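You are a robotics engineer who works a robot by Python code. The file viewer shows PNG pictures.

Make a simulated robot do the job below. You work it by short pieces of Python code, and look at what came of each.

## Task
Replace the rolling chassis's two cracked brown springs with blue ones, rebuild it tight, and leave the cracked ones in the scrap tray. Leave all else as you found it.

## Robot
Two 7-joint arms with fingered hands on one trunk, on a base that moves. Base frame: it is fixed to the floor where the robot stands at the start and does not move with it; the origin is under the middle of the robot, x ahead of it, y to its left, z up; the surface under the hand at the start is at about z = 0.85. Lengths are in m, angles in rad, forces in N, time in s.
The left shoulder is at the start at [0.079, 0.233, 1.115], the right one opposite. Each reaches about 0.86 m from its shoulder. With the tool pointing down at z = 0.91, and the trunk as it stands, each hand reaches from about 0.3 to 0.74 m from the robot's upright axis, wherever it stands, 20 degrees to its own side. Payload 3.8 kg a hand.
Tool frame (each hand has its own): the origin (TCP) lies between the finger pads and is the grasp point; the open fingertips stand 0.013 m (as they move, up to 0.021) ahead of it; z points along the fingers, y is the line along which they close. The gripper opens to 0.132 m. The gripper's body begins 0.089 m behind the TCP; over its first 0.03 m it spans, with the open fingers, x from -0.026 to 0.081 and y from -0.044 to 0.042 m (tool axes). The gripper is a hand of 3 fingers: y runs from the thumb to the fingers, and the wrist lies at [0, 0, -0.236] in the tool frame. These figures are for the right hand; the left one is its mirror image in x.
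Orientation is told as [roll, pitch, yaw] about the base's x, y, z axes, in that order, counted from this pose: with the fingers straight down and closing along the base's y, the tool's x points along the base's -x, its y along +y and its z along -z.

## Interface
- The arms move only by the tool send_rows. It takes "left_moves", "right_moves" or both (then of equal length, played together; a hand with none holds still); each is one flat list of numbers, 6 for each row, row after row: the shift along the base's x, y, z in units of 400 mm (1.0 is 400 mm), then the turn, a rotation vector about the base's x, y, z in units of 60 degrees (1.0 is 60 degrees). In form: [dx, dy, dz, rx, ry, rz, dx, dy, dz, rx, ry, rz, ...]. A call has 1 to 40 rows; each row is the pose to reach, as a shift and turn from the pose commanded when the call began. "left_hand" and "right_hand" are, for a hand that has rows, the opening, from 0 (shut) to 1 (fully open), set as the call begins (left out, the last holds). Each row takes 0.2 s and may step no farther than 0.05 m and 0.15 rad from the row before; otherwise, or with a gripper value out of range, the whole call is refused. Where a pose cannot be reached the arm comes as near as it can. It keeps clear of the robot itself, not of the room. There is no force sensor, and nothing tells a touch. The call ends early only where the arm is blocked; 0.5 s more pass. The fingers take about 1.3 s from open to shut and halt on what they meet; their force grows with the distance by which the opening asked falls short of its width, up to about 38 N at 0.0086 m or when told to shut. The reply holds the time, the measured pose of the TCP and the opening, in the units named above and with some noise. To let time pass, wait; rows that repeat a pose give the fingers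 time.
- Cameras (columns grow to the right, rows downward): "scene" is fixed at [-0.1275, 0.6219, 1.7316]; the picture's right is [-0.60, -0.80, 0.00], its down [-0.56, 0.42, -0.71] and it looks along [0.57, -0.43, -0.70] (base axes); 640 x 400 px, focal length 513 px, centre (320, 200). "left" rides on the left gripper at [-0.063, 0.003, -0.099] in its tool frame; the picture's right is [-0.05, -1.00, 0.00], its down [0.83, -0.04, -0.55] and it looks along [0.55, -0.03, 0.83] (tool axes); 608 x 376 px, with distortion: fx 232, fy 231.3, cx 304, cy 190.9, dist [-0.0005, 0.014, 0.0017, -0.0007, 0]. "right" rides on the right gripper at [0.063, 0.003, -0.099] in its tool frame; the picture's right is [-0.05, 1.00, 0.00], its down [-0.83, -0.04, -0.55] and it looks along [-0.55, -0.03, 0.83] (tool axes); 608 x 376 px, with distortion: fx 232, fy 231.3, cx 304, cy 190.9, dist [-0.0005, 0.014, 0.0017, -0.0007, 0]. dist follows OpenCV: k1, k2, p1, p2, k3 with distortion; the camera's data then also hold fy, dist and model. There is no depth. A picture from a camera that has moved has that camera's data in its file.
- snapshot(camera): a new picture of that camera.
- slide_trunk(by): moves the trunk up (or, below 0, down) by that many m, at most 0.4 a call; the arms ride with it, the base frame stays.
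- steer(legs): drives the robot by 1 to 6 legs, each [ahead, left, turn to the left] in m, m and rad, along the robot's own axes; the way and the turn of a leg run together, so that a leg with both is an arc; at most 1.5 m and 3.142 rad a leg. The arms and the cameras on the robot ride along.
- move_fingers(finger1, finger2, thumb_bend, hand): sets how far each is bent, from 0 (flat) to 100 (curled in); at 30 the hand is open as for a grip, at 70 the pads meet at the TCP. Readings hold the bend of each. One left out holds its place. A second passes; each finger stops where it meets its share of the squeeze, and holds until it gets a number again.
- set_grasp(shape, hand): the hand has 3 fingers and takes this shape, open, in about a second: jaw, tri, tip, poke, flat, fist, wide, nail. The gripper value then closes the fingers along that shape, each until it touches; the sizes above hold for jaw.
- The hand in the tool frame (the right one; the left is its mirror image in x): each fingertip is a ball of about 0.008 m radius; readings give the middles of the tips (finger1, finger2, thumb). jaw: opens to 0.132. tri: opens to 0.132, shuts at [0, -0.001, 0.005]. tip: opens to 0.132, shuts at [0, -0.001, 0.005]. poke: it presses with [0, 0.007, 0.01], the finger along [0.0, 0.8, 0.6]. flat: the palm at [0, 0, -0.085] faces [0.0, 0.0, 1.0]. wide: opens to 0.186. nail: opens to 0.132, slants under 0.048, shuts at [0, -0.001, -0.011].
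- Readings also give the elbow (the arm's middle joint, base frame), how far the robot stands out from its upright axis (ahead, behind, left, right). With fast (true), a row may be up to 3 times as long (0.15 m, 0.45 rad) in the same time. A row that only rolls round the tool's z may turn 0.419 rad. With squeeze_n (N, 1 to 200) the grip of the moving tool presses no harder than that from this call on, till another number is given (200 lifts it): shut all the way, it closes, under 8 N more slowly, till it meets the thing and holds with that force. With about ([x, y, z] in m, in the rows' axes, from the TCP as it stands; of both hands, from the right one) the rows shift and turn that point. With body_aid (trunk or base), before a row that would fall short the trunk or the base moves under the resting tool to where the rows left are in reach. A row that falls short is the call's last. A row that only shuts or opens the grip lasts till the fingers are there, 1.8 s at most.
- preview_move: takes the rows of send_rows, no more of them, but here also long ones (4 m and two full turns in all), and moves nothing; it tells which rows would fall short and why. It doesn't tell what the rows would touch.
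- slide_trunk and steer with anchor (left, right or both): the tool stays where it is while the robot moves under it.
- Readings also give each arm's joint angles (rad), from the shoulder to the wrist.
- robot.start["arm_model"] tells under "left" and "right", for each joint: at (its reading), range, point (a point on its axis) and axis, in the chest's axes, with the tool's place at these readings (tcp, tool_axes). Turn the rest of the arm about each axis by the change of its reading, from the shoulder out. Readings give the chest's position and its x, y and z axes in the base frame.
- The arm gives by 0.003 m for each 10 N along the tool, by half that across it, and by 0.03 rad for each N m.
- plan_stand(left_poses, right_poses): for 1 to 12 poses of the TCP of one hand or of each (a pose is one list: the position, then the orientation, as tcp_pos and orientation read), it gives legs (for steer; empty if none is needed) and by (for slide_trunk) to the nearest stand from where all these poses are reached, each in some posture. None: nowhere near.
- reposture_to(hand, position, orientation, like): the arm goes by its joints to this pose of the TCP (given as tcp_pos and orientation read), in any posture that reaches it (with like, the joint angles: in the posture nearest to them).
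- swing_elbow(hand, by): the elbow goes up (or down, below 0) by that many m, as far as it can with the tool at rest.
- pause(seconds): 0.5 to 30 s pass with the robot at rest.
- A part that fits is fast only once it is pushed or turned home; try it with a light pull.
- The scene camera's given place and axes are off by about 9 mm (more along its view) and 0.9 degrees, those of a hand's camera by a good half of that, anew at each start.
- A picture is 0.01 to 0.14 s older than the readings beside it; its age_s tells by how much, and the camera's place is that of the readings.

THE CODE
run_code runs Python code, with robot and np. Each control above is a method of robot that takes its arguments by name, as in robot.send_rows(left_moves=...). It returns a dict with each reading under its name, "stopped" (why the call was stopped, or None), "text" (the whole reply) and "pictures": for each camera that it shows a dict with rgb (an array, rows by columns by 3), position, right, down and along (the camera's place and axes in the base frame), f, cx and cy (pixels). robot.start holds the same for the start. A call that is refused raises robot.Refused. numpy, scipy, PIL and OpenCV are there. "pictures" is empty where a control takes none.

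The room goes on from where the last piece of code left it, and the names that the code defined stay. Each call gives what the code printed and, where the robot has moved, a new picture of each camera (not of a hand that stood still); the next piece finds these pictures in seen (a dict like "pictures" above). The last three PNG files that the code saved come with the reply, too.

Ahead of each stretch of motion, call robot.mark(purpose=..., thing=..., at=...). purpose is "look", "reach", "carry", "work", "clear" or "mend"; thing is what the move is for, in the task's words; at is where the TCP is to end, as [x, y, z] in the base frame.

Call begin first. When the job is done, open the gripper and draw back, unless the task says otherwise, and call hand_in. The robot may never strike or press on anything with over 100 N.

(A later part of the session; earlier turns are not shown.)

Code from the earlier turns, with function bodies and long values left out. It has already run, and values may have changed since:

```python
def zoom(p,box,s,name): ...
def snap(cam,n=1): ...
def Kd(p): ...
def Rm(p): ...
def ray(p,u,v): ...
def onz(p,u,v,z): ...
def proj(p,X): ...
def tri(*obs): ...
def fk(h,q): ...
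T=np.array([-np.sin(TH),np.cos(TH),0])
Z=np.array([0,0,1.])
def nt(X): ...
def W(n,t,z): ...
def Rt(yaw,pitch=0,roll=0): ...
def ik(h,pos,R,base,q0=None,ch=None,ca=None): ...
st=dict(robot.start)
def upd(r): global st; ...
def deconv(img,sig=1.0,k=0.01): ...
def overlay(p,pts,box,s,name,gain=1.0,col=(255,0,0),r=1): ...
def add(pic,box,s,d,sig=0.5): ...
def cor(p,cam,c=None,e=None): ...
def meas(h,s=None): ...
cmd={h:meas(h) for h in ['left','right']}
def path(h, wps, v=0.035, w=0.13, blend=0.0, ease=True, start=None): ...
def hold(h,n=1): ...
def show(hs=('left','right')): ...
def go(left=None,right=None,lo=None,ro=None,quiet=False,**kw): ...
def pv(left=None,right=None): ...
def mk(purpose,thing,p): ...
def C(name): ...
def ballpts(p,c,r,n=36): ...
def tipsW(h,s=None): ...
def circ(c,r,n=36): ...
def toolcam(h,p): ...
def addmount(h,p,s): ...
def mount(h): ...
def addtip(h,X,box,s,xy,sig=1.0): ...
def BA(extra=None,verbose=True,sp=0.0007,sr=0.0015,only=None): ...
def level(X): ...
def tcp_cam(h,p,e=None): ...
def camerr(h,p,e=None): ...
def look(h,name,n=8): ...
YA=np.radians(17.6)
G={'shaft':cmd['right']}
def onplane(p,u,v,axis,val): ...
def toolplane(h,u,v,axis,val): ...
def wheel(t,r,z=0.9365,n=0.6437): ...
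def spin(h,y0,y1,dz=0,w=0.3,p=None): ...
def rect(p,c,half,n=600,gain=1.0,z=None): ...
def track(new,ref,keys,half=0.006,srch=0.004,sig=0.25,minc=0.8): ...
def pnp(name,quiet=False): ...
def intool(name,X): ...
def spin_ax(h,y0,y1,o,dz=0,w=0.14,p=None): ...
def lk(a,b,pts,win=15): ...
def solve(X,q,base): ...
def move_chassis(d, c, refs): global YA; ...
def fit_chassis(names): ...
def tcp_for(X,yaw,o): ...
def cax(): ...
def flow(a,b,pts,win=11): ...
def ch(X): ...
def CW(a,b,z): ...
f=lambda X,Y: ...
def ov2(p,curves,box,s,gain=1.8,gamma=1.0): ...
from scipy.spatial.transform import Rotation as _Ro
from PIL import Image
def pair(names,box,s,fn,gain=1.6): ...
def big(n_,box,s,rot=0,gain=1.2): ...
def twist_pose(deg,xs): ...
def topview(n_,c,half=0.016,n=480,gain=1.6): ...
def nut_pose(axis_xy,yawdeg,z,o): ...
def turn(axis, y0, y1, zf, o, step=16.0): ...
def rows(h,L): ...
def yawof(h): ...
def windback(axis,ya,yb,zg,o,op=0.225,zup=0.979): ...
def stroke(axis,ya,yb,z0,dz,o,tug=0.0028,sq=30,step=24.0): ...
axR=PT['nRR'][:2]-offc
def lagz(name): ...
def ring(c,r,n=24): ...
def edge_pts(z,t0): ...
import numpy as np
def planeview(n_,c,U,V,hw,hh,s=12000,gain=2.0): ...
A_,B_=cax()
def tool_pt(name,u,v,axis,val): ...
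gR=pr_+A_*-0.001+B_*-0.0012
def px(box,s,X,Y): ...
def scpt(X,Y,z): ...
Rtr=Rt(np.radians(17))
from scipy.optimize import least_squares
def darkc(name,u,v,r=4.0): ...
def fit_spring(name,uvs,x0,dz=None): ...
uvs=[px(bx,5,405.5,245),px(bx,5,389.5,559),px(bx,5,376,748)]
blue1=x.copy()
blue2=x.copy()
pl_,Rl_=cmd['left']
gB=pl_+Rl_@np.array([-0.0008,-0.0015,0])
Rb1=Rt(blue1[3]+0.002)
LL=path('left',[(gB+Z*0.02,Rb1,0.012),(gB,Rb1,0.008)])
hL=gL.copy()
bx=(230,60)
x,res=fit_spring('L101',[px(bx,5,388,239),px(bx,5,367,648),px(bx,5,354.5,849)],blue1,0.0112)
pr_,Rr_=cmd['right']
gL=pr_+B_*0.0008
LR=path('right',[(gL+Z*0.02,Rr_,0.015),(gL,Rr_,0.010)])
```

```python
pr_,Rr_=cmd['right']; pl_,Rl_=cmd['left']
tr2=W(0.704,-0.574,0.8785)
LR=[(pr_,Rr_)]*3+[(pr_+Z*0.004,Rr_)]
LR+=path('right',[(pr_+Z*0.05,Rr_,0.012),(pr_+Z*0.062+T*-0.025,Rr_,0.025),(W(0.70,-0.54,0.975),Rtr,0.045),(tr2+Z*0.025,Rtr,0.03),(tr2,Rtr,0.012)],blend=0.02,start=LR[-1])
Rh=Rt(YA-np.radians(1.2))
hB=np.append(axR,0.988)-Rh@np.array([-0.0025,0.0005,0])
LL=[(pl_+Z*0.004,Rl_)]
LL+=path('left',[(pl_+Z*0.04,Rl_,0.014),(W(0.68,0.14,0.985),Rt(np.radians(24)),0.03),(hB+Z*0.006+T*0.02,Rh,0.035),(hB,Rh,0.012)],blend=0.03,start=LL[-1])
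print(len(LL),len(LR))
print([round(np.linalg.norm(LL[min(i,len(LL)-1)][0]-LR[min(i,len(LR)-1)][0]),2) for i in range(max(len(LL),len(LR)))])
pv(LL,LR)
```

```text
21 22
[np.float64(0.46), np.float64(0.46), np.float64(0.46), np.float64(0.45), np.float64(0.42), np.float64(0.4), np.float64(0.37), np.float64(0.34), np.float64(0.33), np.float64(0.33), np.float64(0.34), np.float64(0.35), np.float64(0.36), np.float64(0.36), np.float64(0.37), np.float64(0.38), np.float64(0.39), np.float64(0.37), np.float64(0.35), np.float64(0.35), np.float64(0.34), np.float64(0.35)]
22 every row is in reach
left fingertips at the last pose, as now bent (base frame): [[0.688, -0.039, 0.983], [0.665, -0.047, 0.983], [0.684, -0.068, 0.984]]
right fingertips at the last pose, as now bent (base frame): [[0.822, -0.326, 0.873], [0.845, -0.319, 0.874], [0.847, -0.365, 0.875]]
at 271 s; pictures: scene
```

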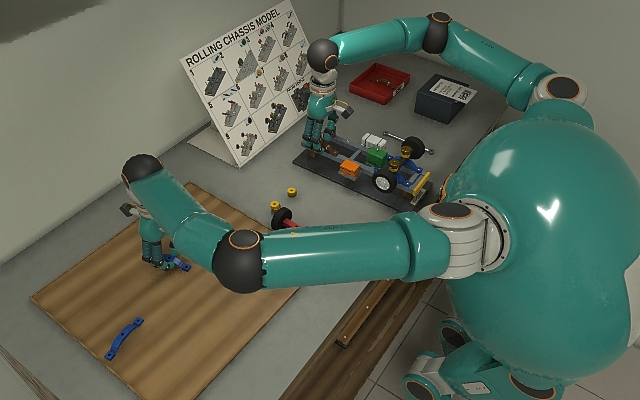

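```python
mk('carry','left brown spring',tr2)
r=go(left=LL[:4],right=LR[:4],ro=0.02,squeeze_n=22)
if 0.005<st['right_gripper_width']<0.016:
    r=go(left=LL[4:],right=LR[4:])
look('left','L103'); look('right','R104')
zoom(C('L103'),(200,40,400,260),5,'a.png')
```

```text
left ntz [0.7071 0.2496 0.9202] err mm [ 0.2 -0.9 -1.3] rot err [ 0.001 -0.004  0.002] w 0.0111 tips [[-0.0118, 0.0144, 0.0048], [0.0115, 0.0127, 0.0049], [0.0005, -0.0121, 0.0031]] q [1.773, 1.388, -1.283, 1.239, -1.428, 1.574, -1.065]
right ntz [ 0.6343 -0.1925  0.9352] err mm [-0.4 -0.6 -0.1] rot err [ 0.003 -0.001  0.003] w 0.0106 tips [[0.0119, 0.0137, 0.0055], [-0.0115, 0.0133, 0.0049], [0.0002, -0.0125, 0.003]] q [2.042, 0.682, -1.309, 1.452, 1.703, -1.604, -0.435]
left ntz [ 0.6355 -0.2533  0.9868] err mm [ 1.5 -1.1 -1.2] rot err [-0.005 -0.005  0.003] w 0.011 tips [[-0.0118, 0.0144, 0.0048], [0.0115, 0.0127, 0.0049], [0.0005, -0.0121, 0.0031]] q [2.199, 0.44, -1.3, 1.133, -1.379, 1.677, -0.325]
right ntz [ 0.703  -0.5749  0.8787] err mm [-1.  -0.9  0.2] rot err [ 0.002 -0.002  0.001] w 0.0102 tips [[0.0119, 0.0137, 0.0055], [-0.0115, 0.0133, 0.0049], [0.0, -0.0121, 0.0037]] q [1.761, 1.227, -1.299, 1.133, 1.677, -1.524, -1.312]
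L103 cam err [ 2.6 -1.7 -0.4] [-0.0034 -0.0046  0.0024]
R104 cam err [-0.5 -0.3  1.5] [-0.0006  0.0009  0.0015]
at 276 s; pictures: scene, right, left, a.png
```

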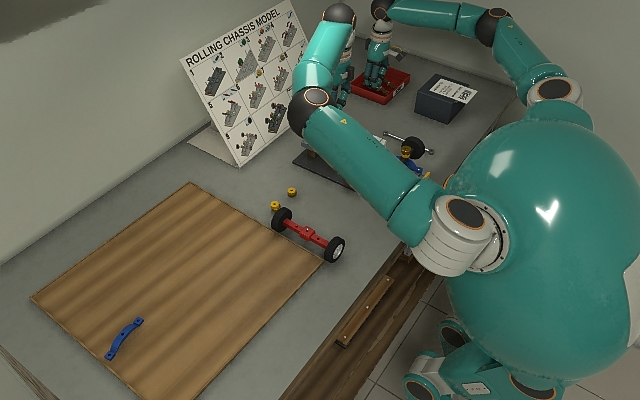

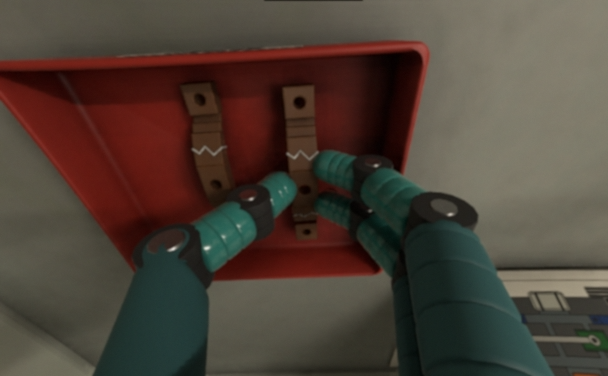

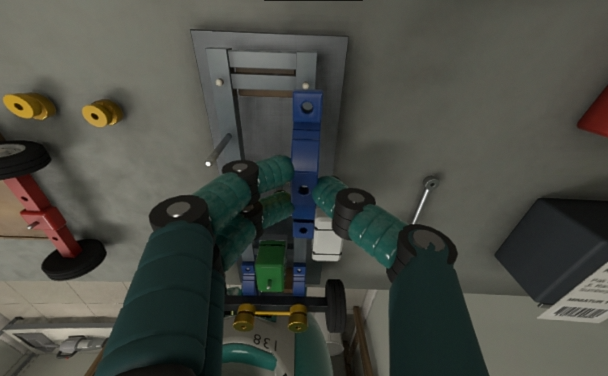

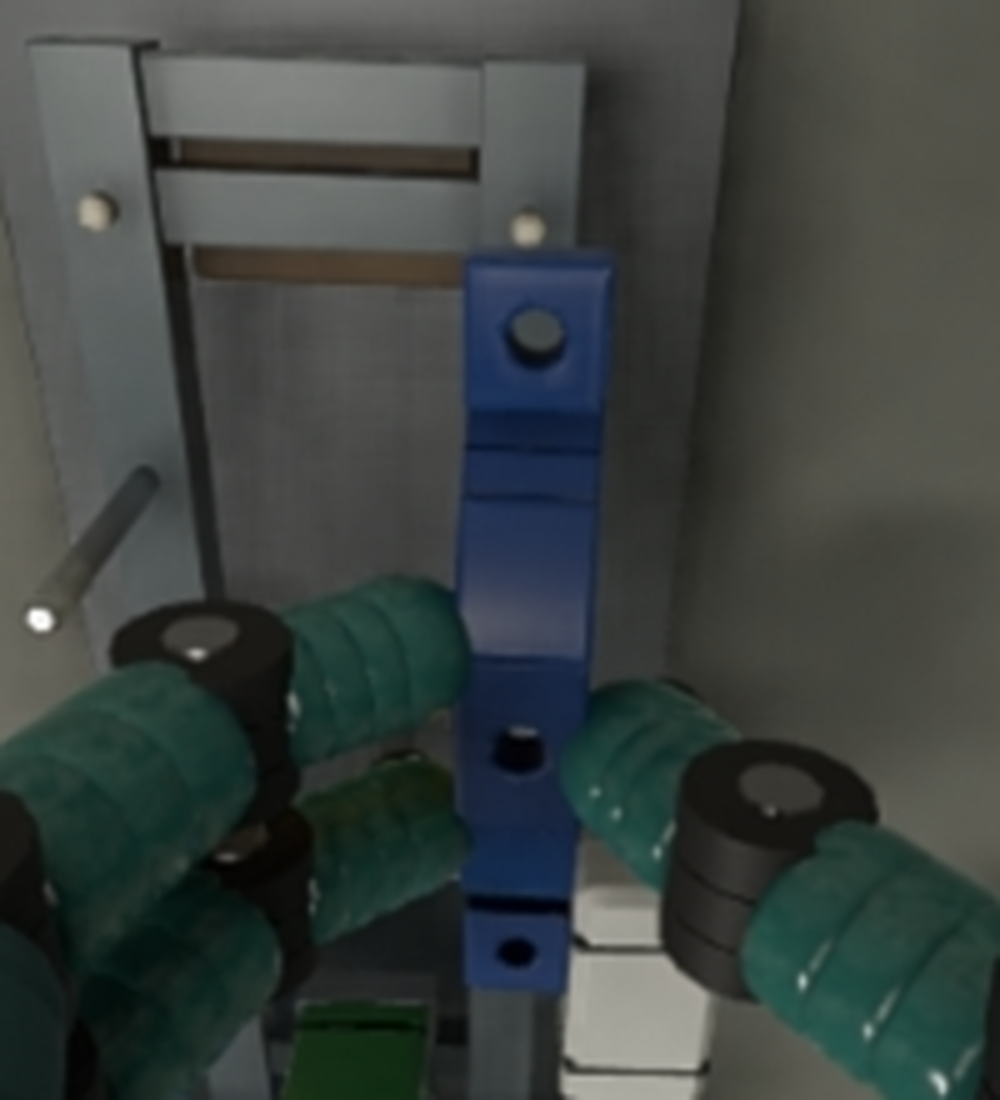

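```python
def toolpose(name):
    # TCP pose implied by the calibrated camera of that picture
    O=np.zeros(3); M=np.array([intool(name,e)-intool(name,O) for e in np.eye(3)]).T   # world->tool
    R=M.T; P=-R@intool(name,O); return P,R
def spring_in_tool(name,uvs):
    p=C(name); P,R=toolpose(name)
    loc=np.array([[-0.04,0,0.0112],[0,0,0],[0.04,0,0.0112]])
    def f(x): 
        X=(x[:3]+loc@_Ro.from_rotvec(x[3:]).as_matrix().T)@R.T+P
        return (np.array(proj(p,X)).reshape(-1,2)-np.array(uvs)).ravel()
    s=least_squares(lambda x:np.r_[f(x),x[4]/0.02*0.1,(x[2]+0.0002)/0.001*0.1],np.zeros(6)+1e-4,x_scale=[1e-3]*3+[1e-2]*3)
    return s.x,np.round(f(s.x),2)
def chassis_fit(name,obs,free_z=True):
    # obs: list of ((a,b,z),(u,v)); returns offset (da,db,dz) and yaw change as seen in this picture
    p=C(name); A_,B_=cax(); O=CW(0,0,0)
    def Xw(x,q):
        c,s=np.cos(x[3]),np.sin(x[3]); a=c*q[0]-s*q[1]+x[0]; b=s*q[0]+c*q[1]+x[1]; return CW(a,b,q[2]+x[2])
    f=lambda x:np.concatenate([np.array(proj(p,Xw(x,q))).ravel()-np.array(uv) for q,uv in obs])
    s=least_squares(lambda x:np.r_[f(x),x[2]/0.001*0.2],np.zeros(4),x_scale=[1e-3,1e-3,1e-3,1e-2])
    return s.x,np.round(f(s.x),2),(lambda q:Xw(s.x,q))
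bx=(200,40)
uv103=[px(bx,5,535.5,337),px(bx,5,519,749),px(bx,5,516.5,952)]
xs,res=spring_in_tool('L103',uv103); print('spring',np.round(xs[:3]*1e3,2),np.round(np.degrees(xs[3:]),2),res)
x2,res=spring_in_tool('L102',[px((230,60),5,384,236.5),px((230,60),5,377,647),px((230,60),5,373.5,848)]); print('on board',np.round(x2[:3]*1e3,2),np.round(np.degrees(x2[3:]),2),res)
zoom(C('L103'),(220,250,330,345),9,'a.png')
zoom(C('L103'),(200,70,320,175),9,'b.png')
```

```text
spring [-2.31  1.27 -0.86] [ 2.63  0.38 -1.22] [-0.    0.01  0.   -0.01  0.   -0.  ]
on board [-2.22  0.42 -0.28] [ 0.28  0.06 -1.98] [-0.  0. -0. -0.  0. -0.]
at 276 s; pictures: a.png, b.png
```

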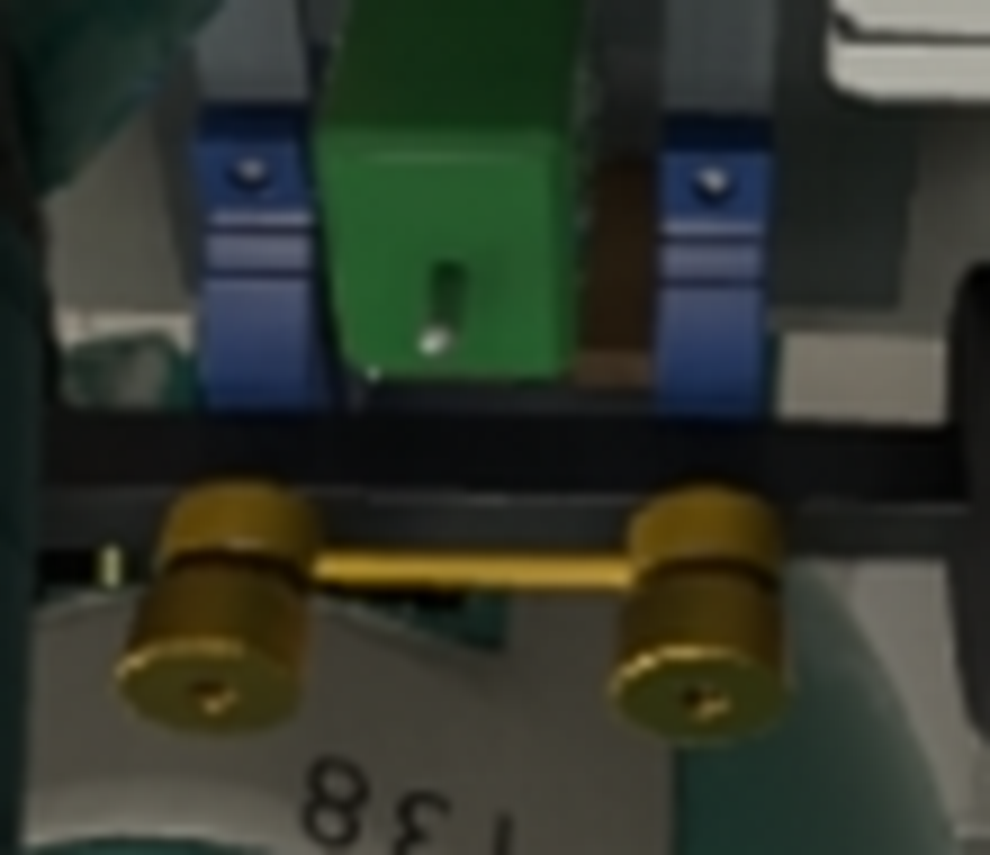

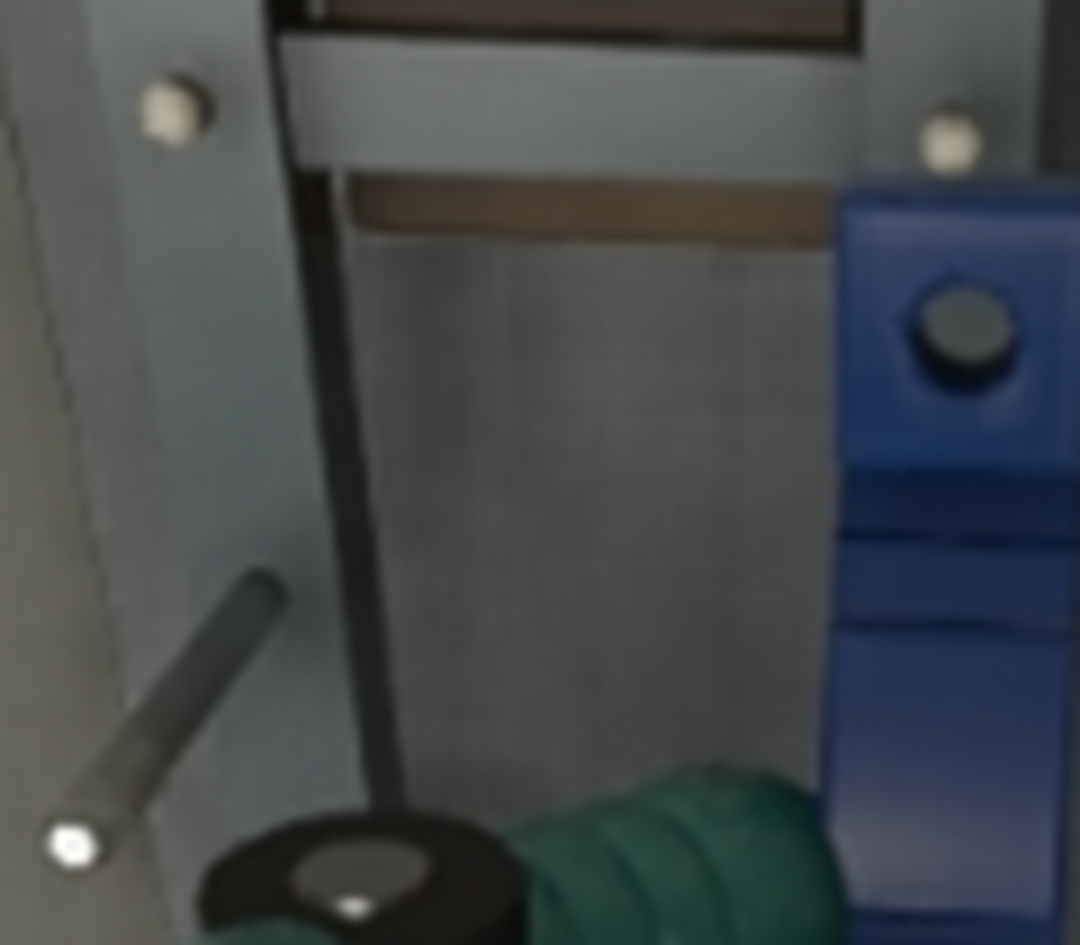

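```python
b1=(200,70); b2=(220,250)
obs=[((0.04,0.03,0.9183),px(b1,9,166,112)),((0.04,-0.03,0.9183),px(b1,9,950,146)),((0,0.03,0.9605),px(b1,9,73,846)),((0,0.03,0.9128),px(b1,9,262,592)),
     ((-0.2,0.03,0.9628),px(b2,9,208,692)),((-0.2,-0.03,0.9628),px(b2,9,699,698)),((-0.14,0,0.9545),px(b2,9,435,342)),((-0.16,0.03,0.919),px(b2,9,251,172)),((-0.16,-0.03,0.919),px(b2,9,712,182))]
xc,res,Xw=chassis_fit('L103',obs); print(np.round(xc[:3]*1e3,2),np.degrees(xc[3]),res)
def spring_target(name,xs,Xw,xc,b):
    # pose change (position, rotation) that puts the held spring's axis on the stud's axis, level and parallel
    P,R=toolpose(name)
    Rs=R@_Ro.from_rotvec(xs[3:]).as_matrix(); Rw=Rt(YA+xc[3]); dR=Rw@Rs.T
    Rn=dR@R; stud=Xw((0,b,0.961)); Pn=stud-Rn@xs[:3]
    return (Pn-P)[:2],dR,P
dxy,dR,P=spring_target('L103',xs,Xw,xc,-0.03); print(np.round(dxy*1e3,2),np.round(np.degrees(_Ro.from_matrix(dR).as_rotvec()),2),P)
```

```text
[ 1.56 -0.27 -0.42] -0.3381032762158407 [-0.27  0.45  0.01  0.06  0.2  -1.04 -0.06  0.16 -0.09 -0.3  -0.1   0.05
  0.29 -0.33 -0.16  0.68  0.19  0.8 ]
[-0.75  0.36] [ 2.73  0.77 -0.48] [ 0.683  -0.0566  0.9876]
at 276 s; pictures: none, as the robot has not moved
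```

```python
pr_,Rr_=cmd['right']; pl_,Rl_=cmd['left']
q=pl_+np.append(dxy,0); q[2]=0.9712
LL=path('left',[(q+Z*0.006,dR@Rl_,0.006),(q,dR@Rl_,0.004)])
LR=[(pr_,Rr_),(pr_+Z*0.004,Rr_)]+path('right',[(pr_+Z*0.06,Rr_,0.025),(W(0.64,-0.51,0.99),Rt(YA),0.04)],blend=0.02,start=(pr_+Z*0.004,Rr_))
mk('carry','blue spring',q)
r=go(left=LL,right=LR,ro=0.21)
look('left','L104')
zoom(C('L104'),(180,60,340,245),6,'a.png')
zoom(C('L104'),(215,255,325,350),9,'b.png')
```

```text
left ntz [ 0.6341 -0.2532  0.9699] err mm [ 0.7 -1.6 -1.3] rot err [-0.002 -0.001 -0.005] w 0.0108 tips [[-0.0124, 0.0132, 0.0048], [0.0115, 0.0127, 0.0049], [-0.0006, -0.0116, 0.0043]] q [2.185, 0.403, -1.332, 1.11, -1.398, 1.688, -0.34]
right ntz [ 0.6397 -0.5108  0.991 ] err mm [-0.3 -0.8  1. ] rot err [-0.001  0.002 -0.   ] w 0.0277 tips [[0.012, 0.0205, 0.0039], [-0.0114, 0.0221, 0.0055], [0.0004, -0.0228, 0.0044]] q [1.916, 1.375, -1.225, 1.522, 1.765, -1.717, -1.044]
L104 cam err [ 1.  -1.5 -1.8] [-0.0023  0.0003 -0.0012]
at 278 s; pictures: scene, right, left, a.png, b.png
```

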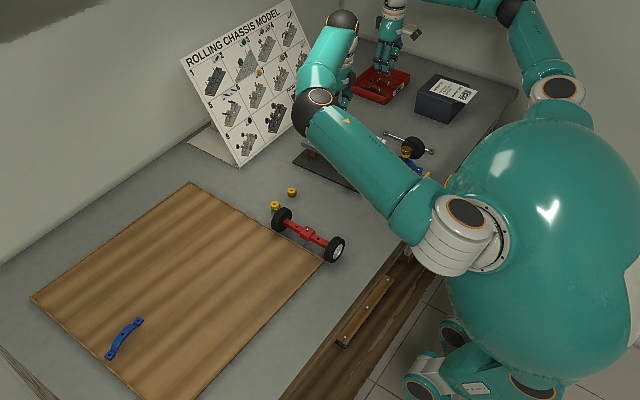

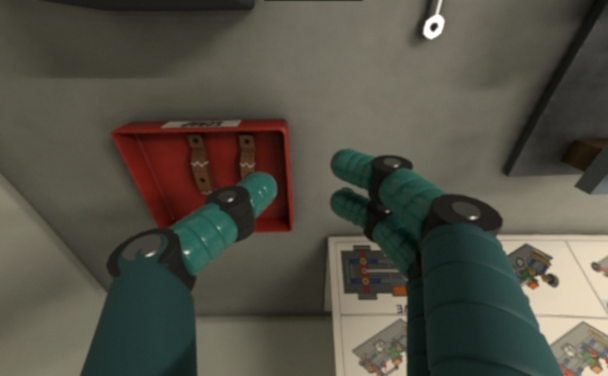

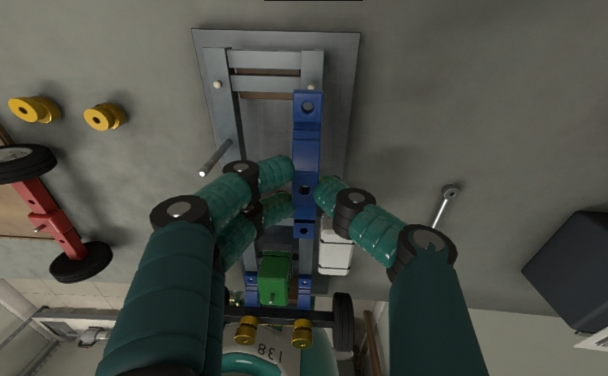

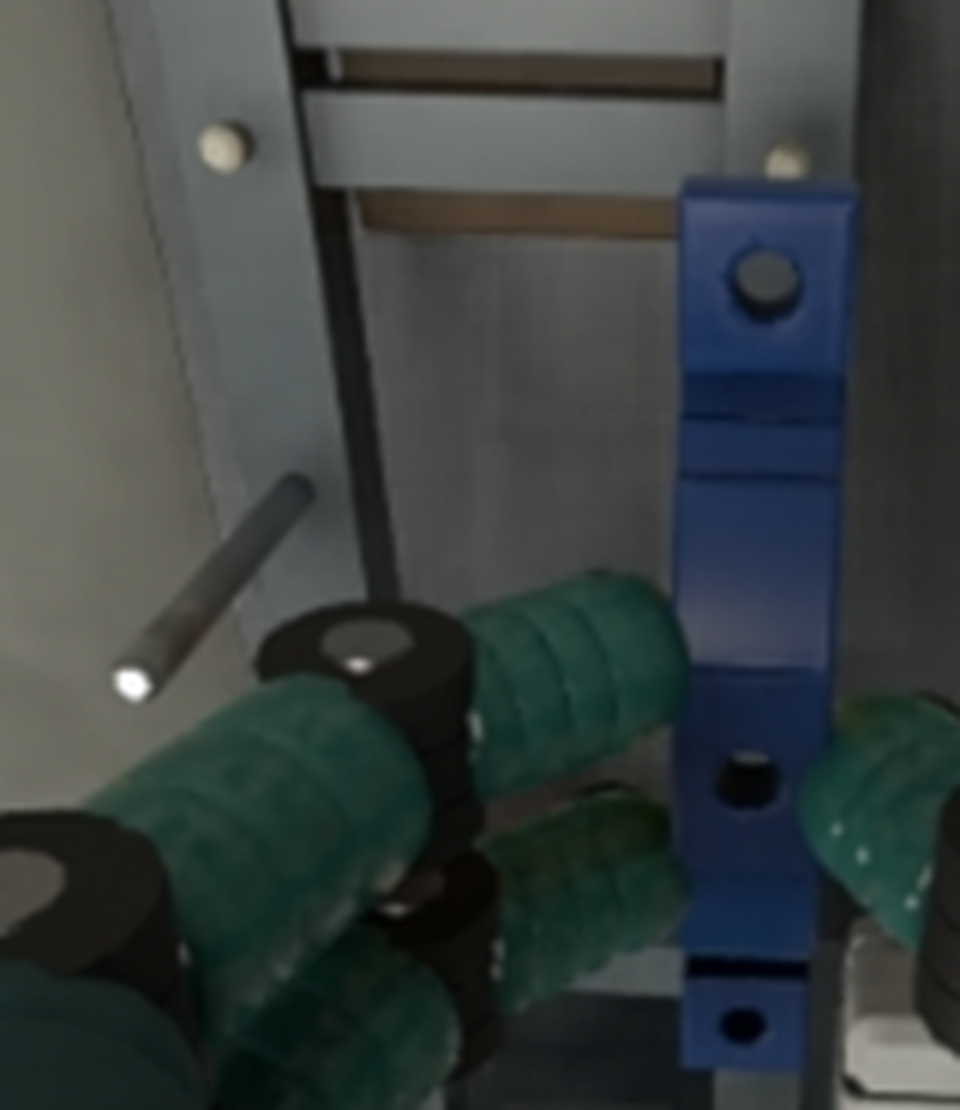

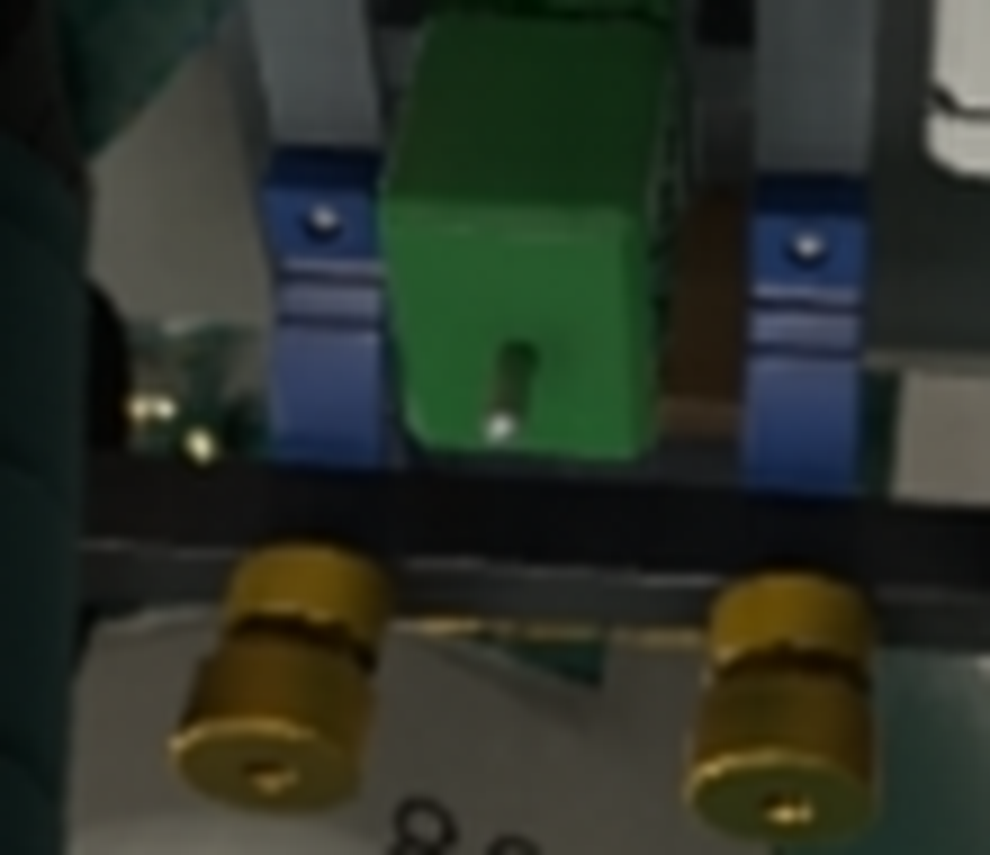

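```python
b1=(180,60); b2=(215,255)
uv104=[px(b1,6,765.5,283),px(b1,6,748,780),px(b1,6,743,1025)]
xs,res=spring_in_tool('L104',uv104); print('spring',np.round(xs[:3]*1e3,2),np.round(np.degrees(xs[3:]),2),res)
obs=[((0.04,0.03,0.9183),px(b1,6,219,148)),((0.04,-0.03,0.9183),px(b1,6,787,165)),((0,0.03,0.9615),px(b1,6,133,683)),((0,0.03,0.9128),px(b1,6,298,489)),
     ((-0.2,0.03,0.9628),px(b2,9,267,768)),((-0.2,-0.03,0.9628),px(b2,9,781,802)),((-0.14,0,0.9545),px(b2,9,502,427)),((-0.16,0.03,0.919),px(b2,9,323,221)),((-0.16,-0.03,0.919),px(b2,9,807,248))]
xc,res,Xw=chassis_fit('L104',obs); print(np.round(xc[:3]*1e3,2),np.degrees(xc[3]),res)
dxy,dR,P=spring_target('L104',xs,Xw,xc,-0.03); print(np.round(dxy*1e3,2),np.round(np.degrees(_Ro.from_matrix(dR).as_rotvec()),2),P)
xc_,res,Xw_=chassis_fit('L104',obs[:4]); print(np.round(xc_[:3]*1e3,2),np.degrees(xc_[3]),res, np.round(spring_target('L104',xs,Xw_,xc_,-0.03)[0]*1e3,2))
```

```text
spring [-2.57  0.82 -1.4 ] [ 1.76  0.53 -1.31] [-0.    0.01  0.   -0.01  0.   -0.  ]
[ 1.32 -0.97 -1.12] -0.1741382649160869 [-0.14  0.08  0.2   0.3  -0.12 -0.35 -0.16 -0.11 -0.11 -0.12  0.   -0.06
  0.25 -0.45 -0.02  0.35  0.2   0.56]
[ 1.32 -0.09] [-0.76 -0.7   0.26] [ 0.6807 -0.0565  0.9694]
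[ 1.41 -1.13 -0.95] 0.04003557013884313 [-0.23  0.17  0.22  0.01  0.03 -0.16 -0.03  0.01] [ 1.57 -0.18]
at 278 s; pictures: none, as the robot has not moved
```

```python
pl_,Rl_=cmd['left']
Rn=_Ro.from_rotvec(0.6*_Ro.from_matrix(dR).as_rotvec()).as_matrix()@Rl_
q=pl_+np.array([0.0013,-0.0001,0])
LL=[(q-Z*d,Rn) for d in (0.001,0.0035,0.006,0.009,0.012)]
mk('carry','blue spring',LL[-1][0])
r=go(left=LL)
look('left','L105')
zoom(C('L105'),(180,60,340,245),6,'a.png')
```

```text
left ntz [ 0.6343 -0.2526  0.958 ] err mm [-0.4 -0.5 -1.2] rot err [-0.001 -0.002  0.001] w 0.0108 tips [[-0.0124, 0.0132, 0.0048], [0.0115, 0.0127, 0.0049], [-0.0006, -0.0116, 0.0043]] q [2.166, 0.408, -1.339, 1.129, -1.41, 1.662, -0.323]
L105 cam err [ 1.  -0.4 -1.8] [ 0.0012 -0.0031  0.0041]
at 280 s; pictures: scene, left, a.png
```

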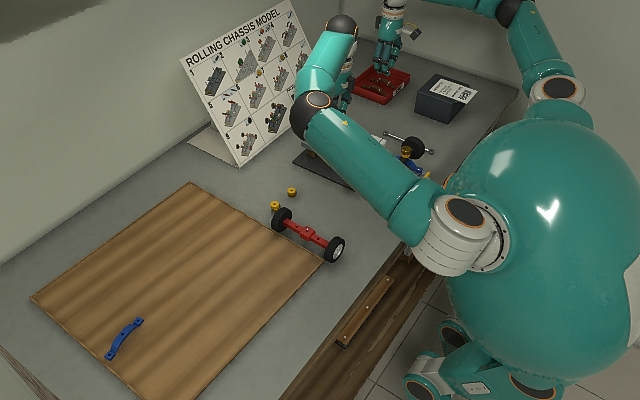

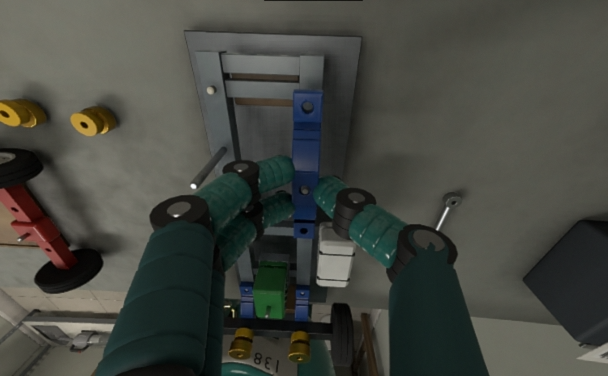

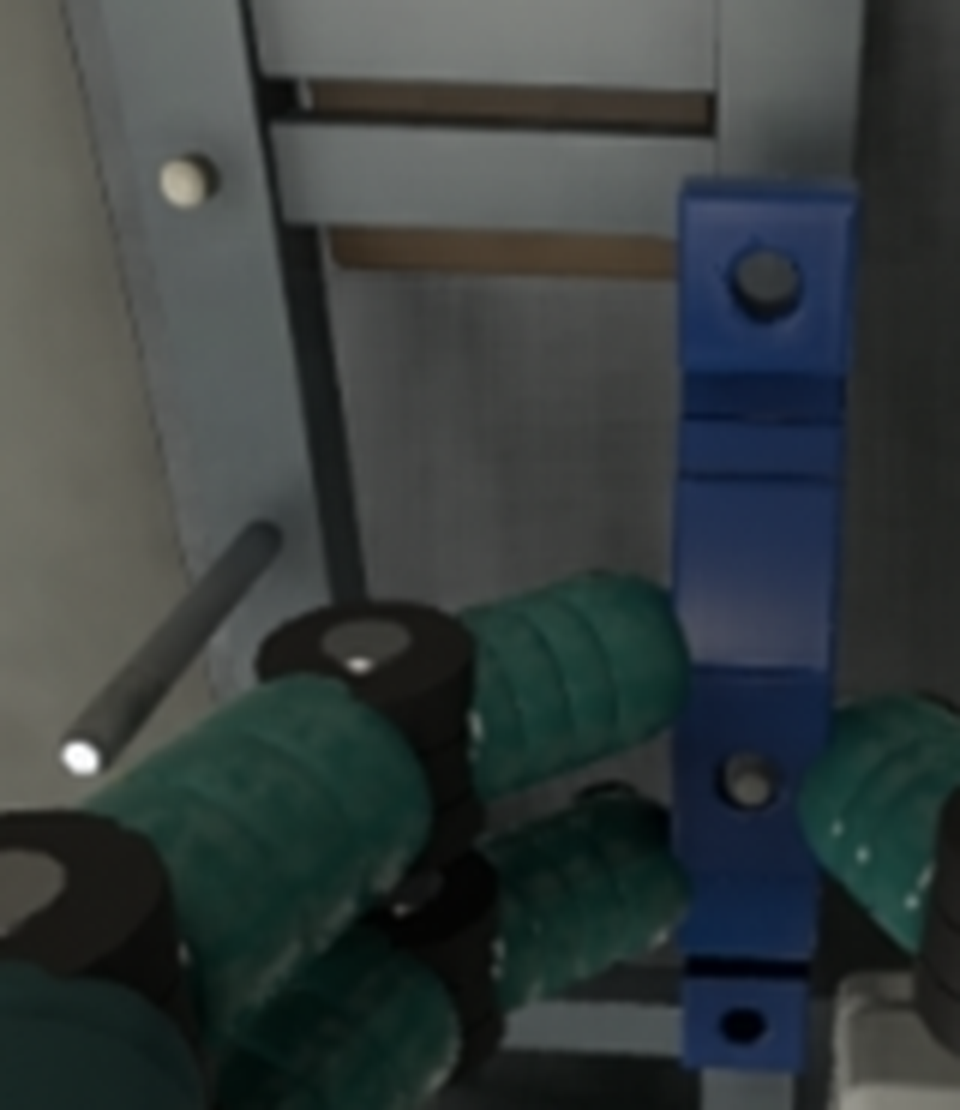

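```python
pl_,Rl_=cmd['left']
Rn=_Ro.from_rotvec([0,0,-0.002]).as_matrix()@Rl_
LL=[(np.append(pl_[:2],z),Rn) for z in (0.951,0.943,0.938,0.935,0.932,0.9295)]
mk('carry','blue spring',LL[-1][0])
r=go(left=LL)
look('left','L106')
zoom(C('L106'),(160,60,340,255),6,'a.png')
```

```text
left ntz [ 0.6336 -0.2528  0.9287] err mm [-1.  -0.7 -0.8] rot err [-0.001 -0.002  0.003] w 0.0107 tips [[-0.0126, 0.0131, 0.0044], [0.0115, 0.0127, 0.0049], [-0.0006, -0.0116, 0.0043]] q [2.121, 0.405, -1.36, 1.159, -1.44, 1.618, -0.307]
L106 cam err [ 0.1 -0.9 -2.4] [ 0.0019 -0.0022  0.0059]
at 281 s; pictures: scene, left, a.png
```

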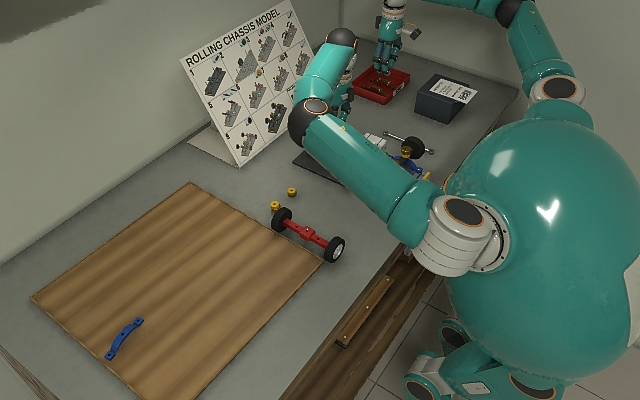

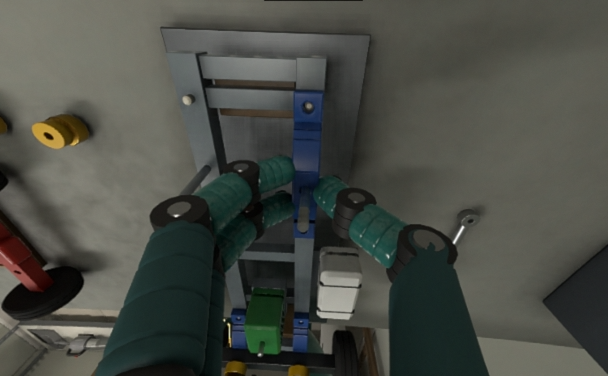

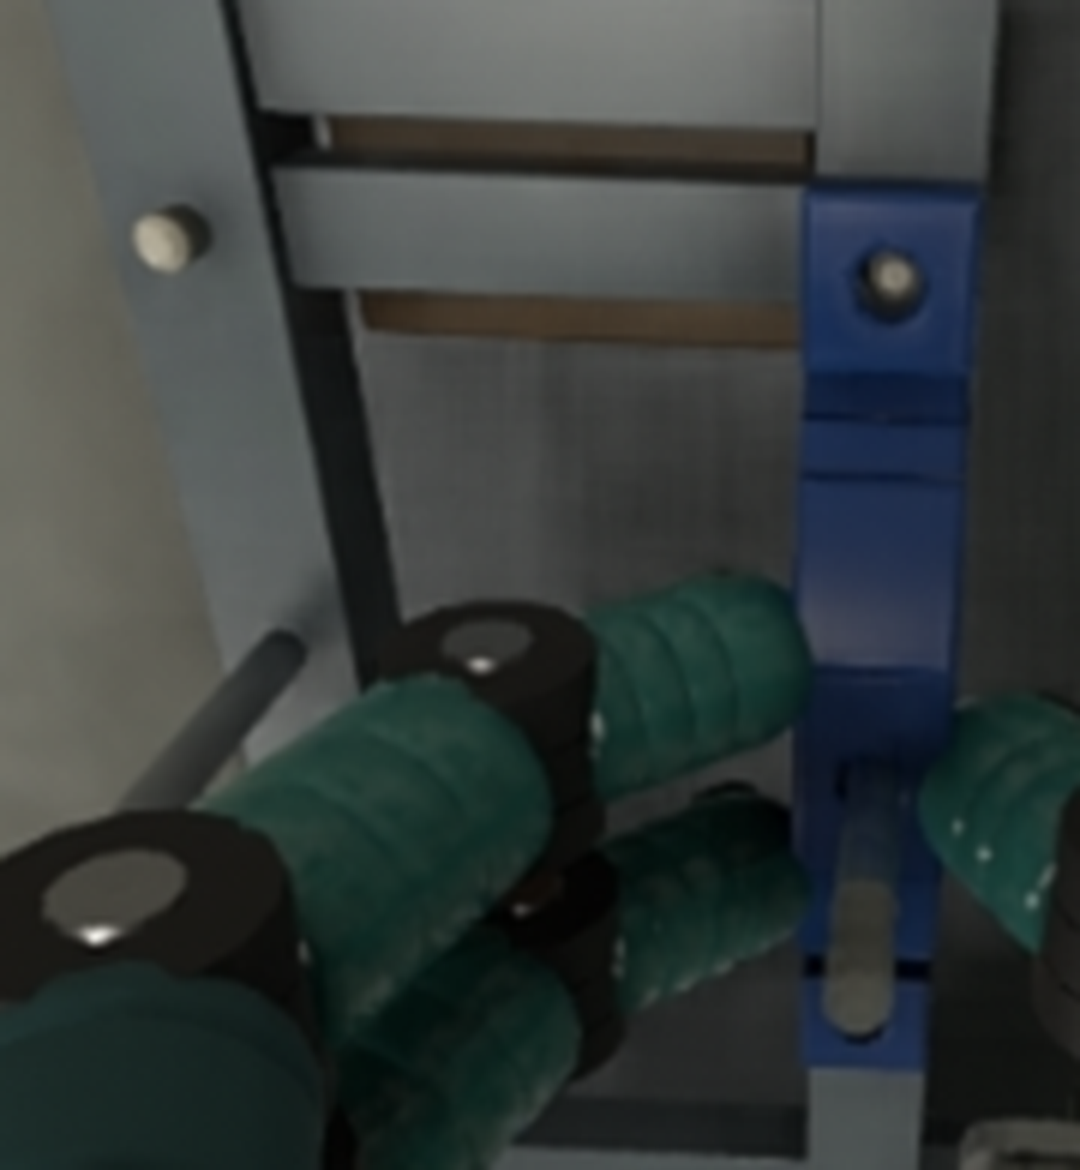

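```python
pl_,Rl_=cmd['left']
LL=[(pl_-Z*d,Rl_) for d in (0.002,0.0045)]
mk('work','blue spring',LL[-1][0])
r=go(left=LL)
look('left','L107')
pair(['L106','L107'],(170,70,330,250),4,'a.png',gain=1.5)
pair(['L106','L107'],(287,85,327,130),14,'b.png',gain=1.8)
```

```text
left ntz [ 0.6342 -0.2527  0.928 ] err mm [-0.4 -0.6  3. ] rot err [-0.002 -0.004  0.003] w 0.0109 tips [[-0.0126, 0.0131, 0.0044], [0.0118, 0.012, 0.0038], [-0.0006, -0.0116, 0.0043]] q [2.119, 0.405, -1.36, 1.161, -1.442, 1.614, -0.307]
L107 cam err [ 0.7 -1.   3.1] [-0.0009 -0.0033  0.0054]
at 282 s; pictures: scene, a.png, b.png
```

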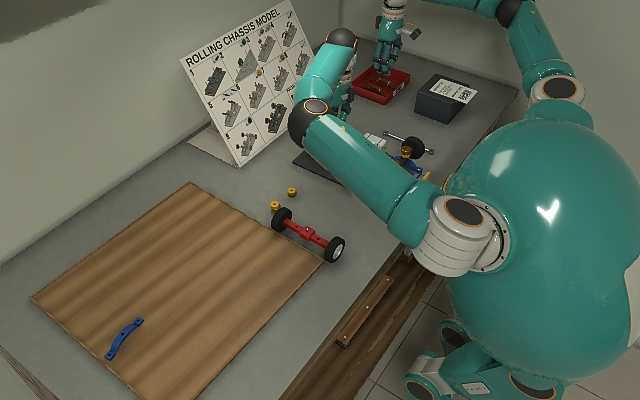

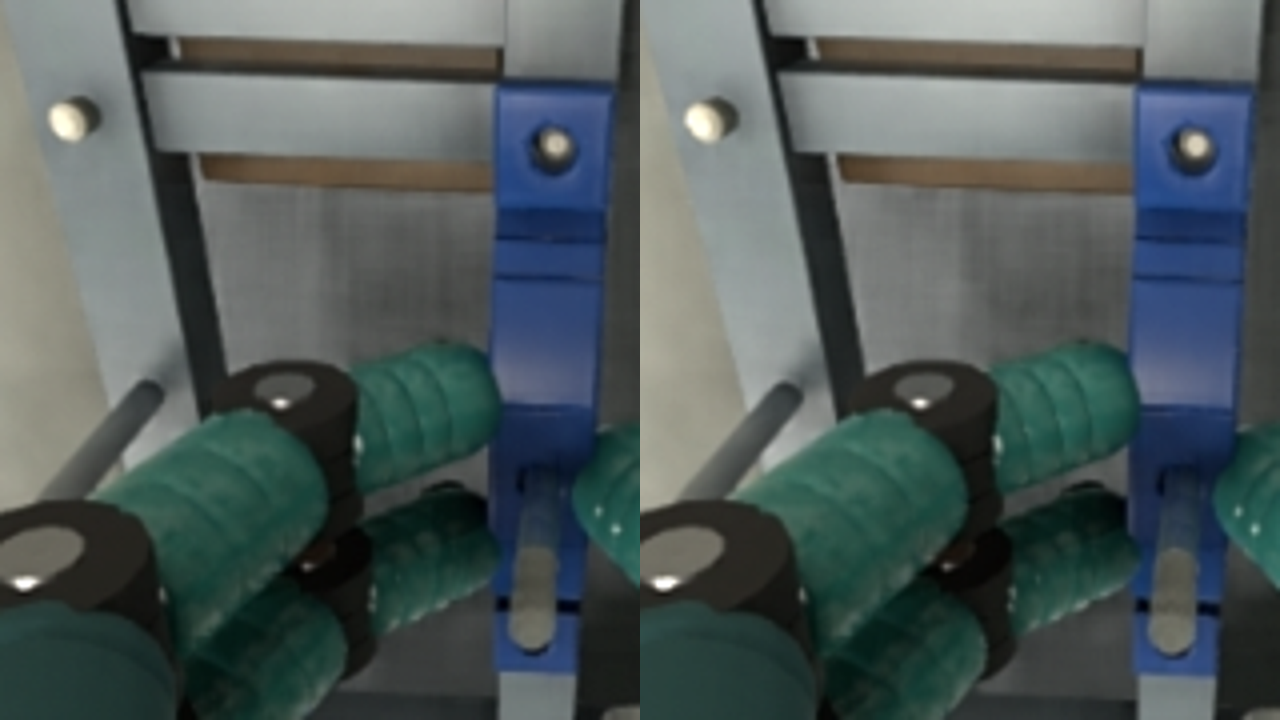

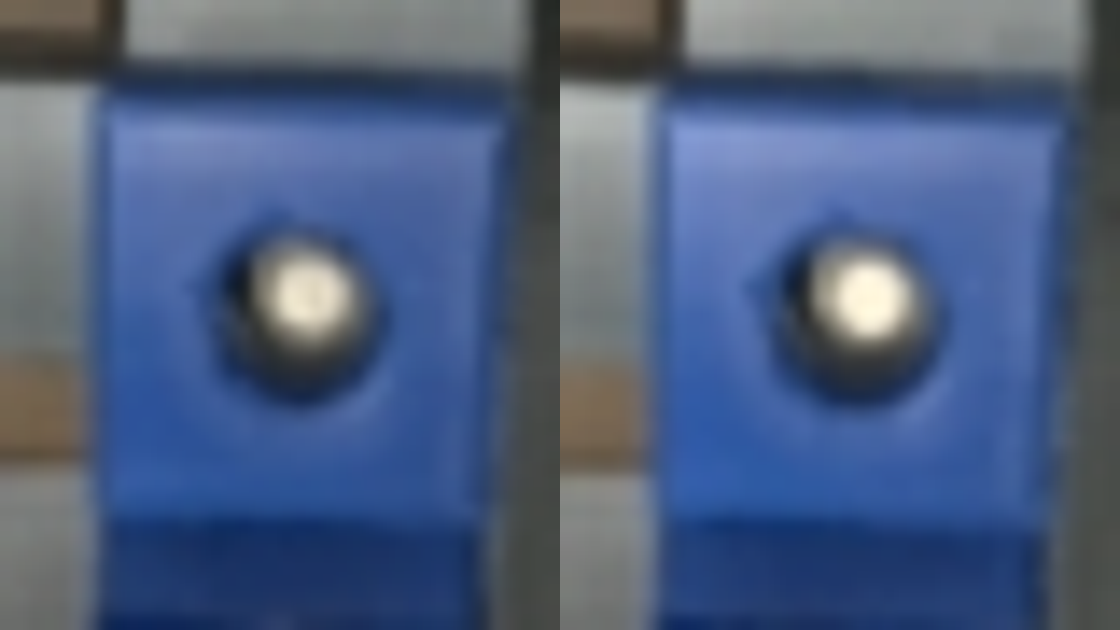

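```python
pl_,Rl_=cmd['left']; zseat=0.9295
LL=[(np.append(pl_[:2],z),Rl_) for z in (0.929,0.9312)]
mk('work','blue spring',LL[-1][0])
r=go(left=LL)
look('left','L108')
pair(['L106','L107','L108'],(170,70,330,250),3,'a.png',gain=1.5)
for n_ in ('L106','L107','L108'):
    a=np.asarray(C(n_)['rgb'],float).sum(2)[92:108,178:196]; w=np.clip(a-np.percentile(a,80),0,None); V,U=np.mgrid[92:108,178:196]; print(n_,(w*U).sum()/w.sum(),(w*V).sum()/w.sum())
```

```text
left ntz [ 0.6343 -0.2528  0.9309] err mm [-0.3 -0.7 -0.3] rot err [-0.001 -0.002  0.003] w 0.0108 tips [[-0.0126, 0.0131, 0.0044], [0.0118, 0.012, 0.0038], [-0.0006, -0.0116, 0.0043]] q [2.126, 0.407, -1.356, 1.157, -1.436, 1.621, -0.309]
L108 cam err [ 0.3 -0.8 -0.2] [ 0.0008 -0.002   0.0065]
L106 185.45684050852353 100.27755706443222
L107 184.4398665611996 100.28066856965988
L108 186.90010760401717 99.13913797226206
at 282 s; pictures: scene, left, a.png
```

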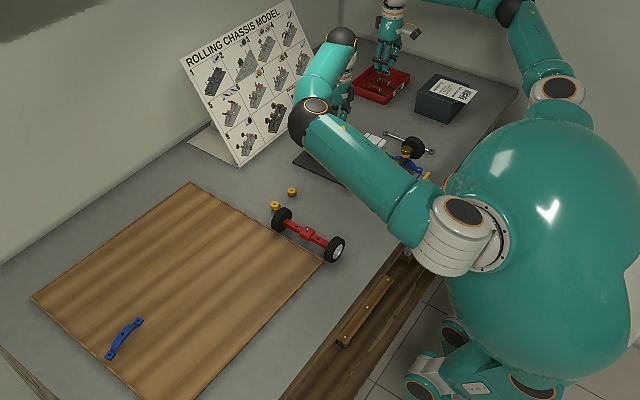

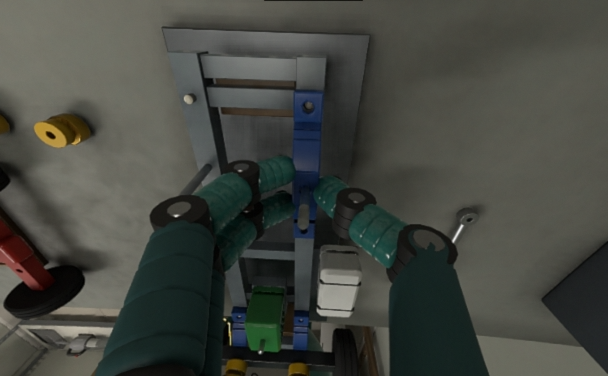

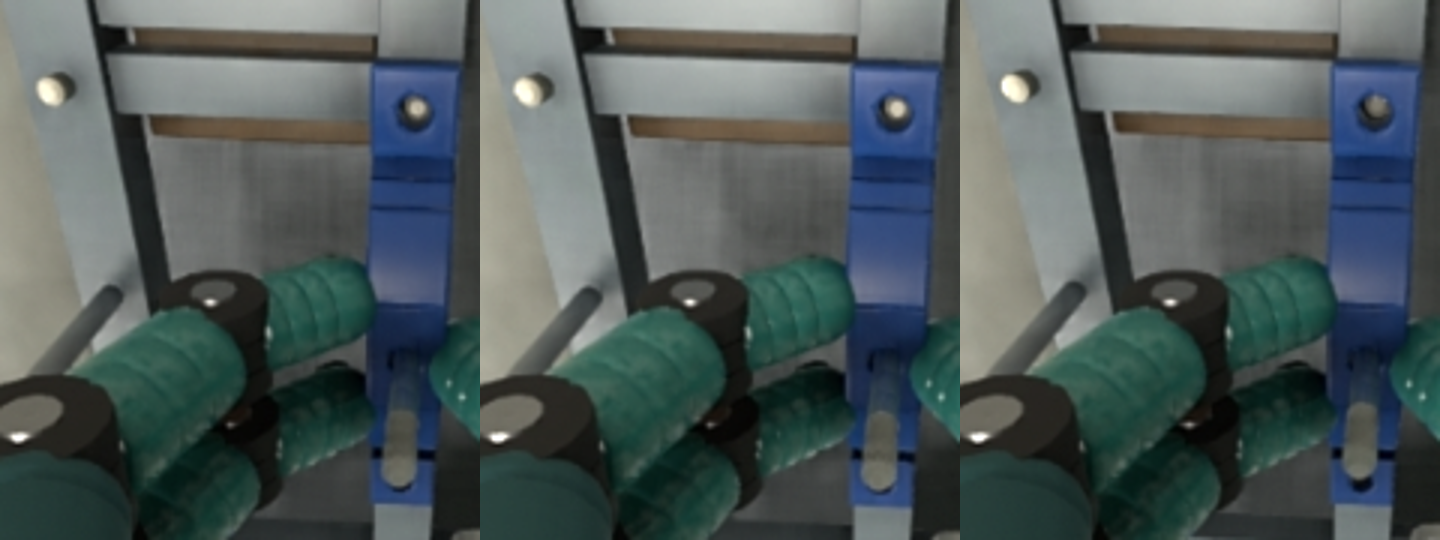

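```python
pl_,Rl_=cmd['left']; G['springR_seat']=(np.append(pl_[:2],0.9285),Rl_.copy())
s0=np.append(pl_[:2],0.928)
Rb2=Rt(blue2[3]); h2=np.append(blue2[:2],0.92)-np.array([0.001,0,0])
L0=[(s0,Rl_)]
LL=[(s0,Rl_),(s0+Z*0.005,Rl_)]
LL+=path('left',[(np.append(s0[:2],0.982),Rt(YA),0.016),(W(0.63,-0.15,0.995),Rt(np.radians(32)),0.04),(h2+Z*0.03+T*-0.03,Rt(blue2[3]-0.1),0.048),(h2,Rb2,0.02)],blend=0.025,start=LL[-1],w=0.14)
print(len(LL)); pv(L0+LL+[(h2-Z*0.044,Rb2)],None)
```

```text
22
24 every row is in reach
left fingertips at the last pose, as now bent (base frame): [[0.472, 0.61, 0.872], [0.484, 0.589, 0.872], [0.5, 0.611, 0.872]]
at 282 s; pictures: scene
```

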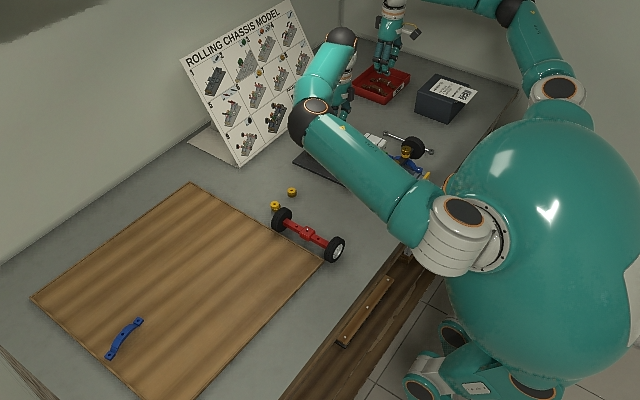

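```python
mk('work','blue spring',s0)
go(left=L0,quiet=True)
mk('reach','second blue spring',h2)
r=go(left=LL,lo=0.22)
look('left','L109')
zoom(C('L109'),(230,40,380,230),5,'a.png')
ps=snap('scene',8); zoom(ps,(290,115,370,185),12,'b.png')
```

```text
left ntz [0.6458 0.4349 0.9226] err mm [ 1.5 -1.6  2.6] rot err [-0.005  0.001 -0.002] w 0.0299 tips [[-0.0116, 0.0222, 0.0042], [0.0118, 0.0221, 0.0048], [-0.0002, -0.0228, 0.0046]] q [1.726, 1.599, -1.405, 0.955, -1.311, 1.543, -0.028]
L109 cam err [ 1.4 -1.1  1.6] [-0.0048  0.0026 -0.0025]
at 289 s; pictures: scene, left, a.png, b.png
```

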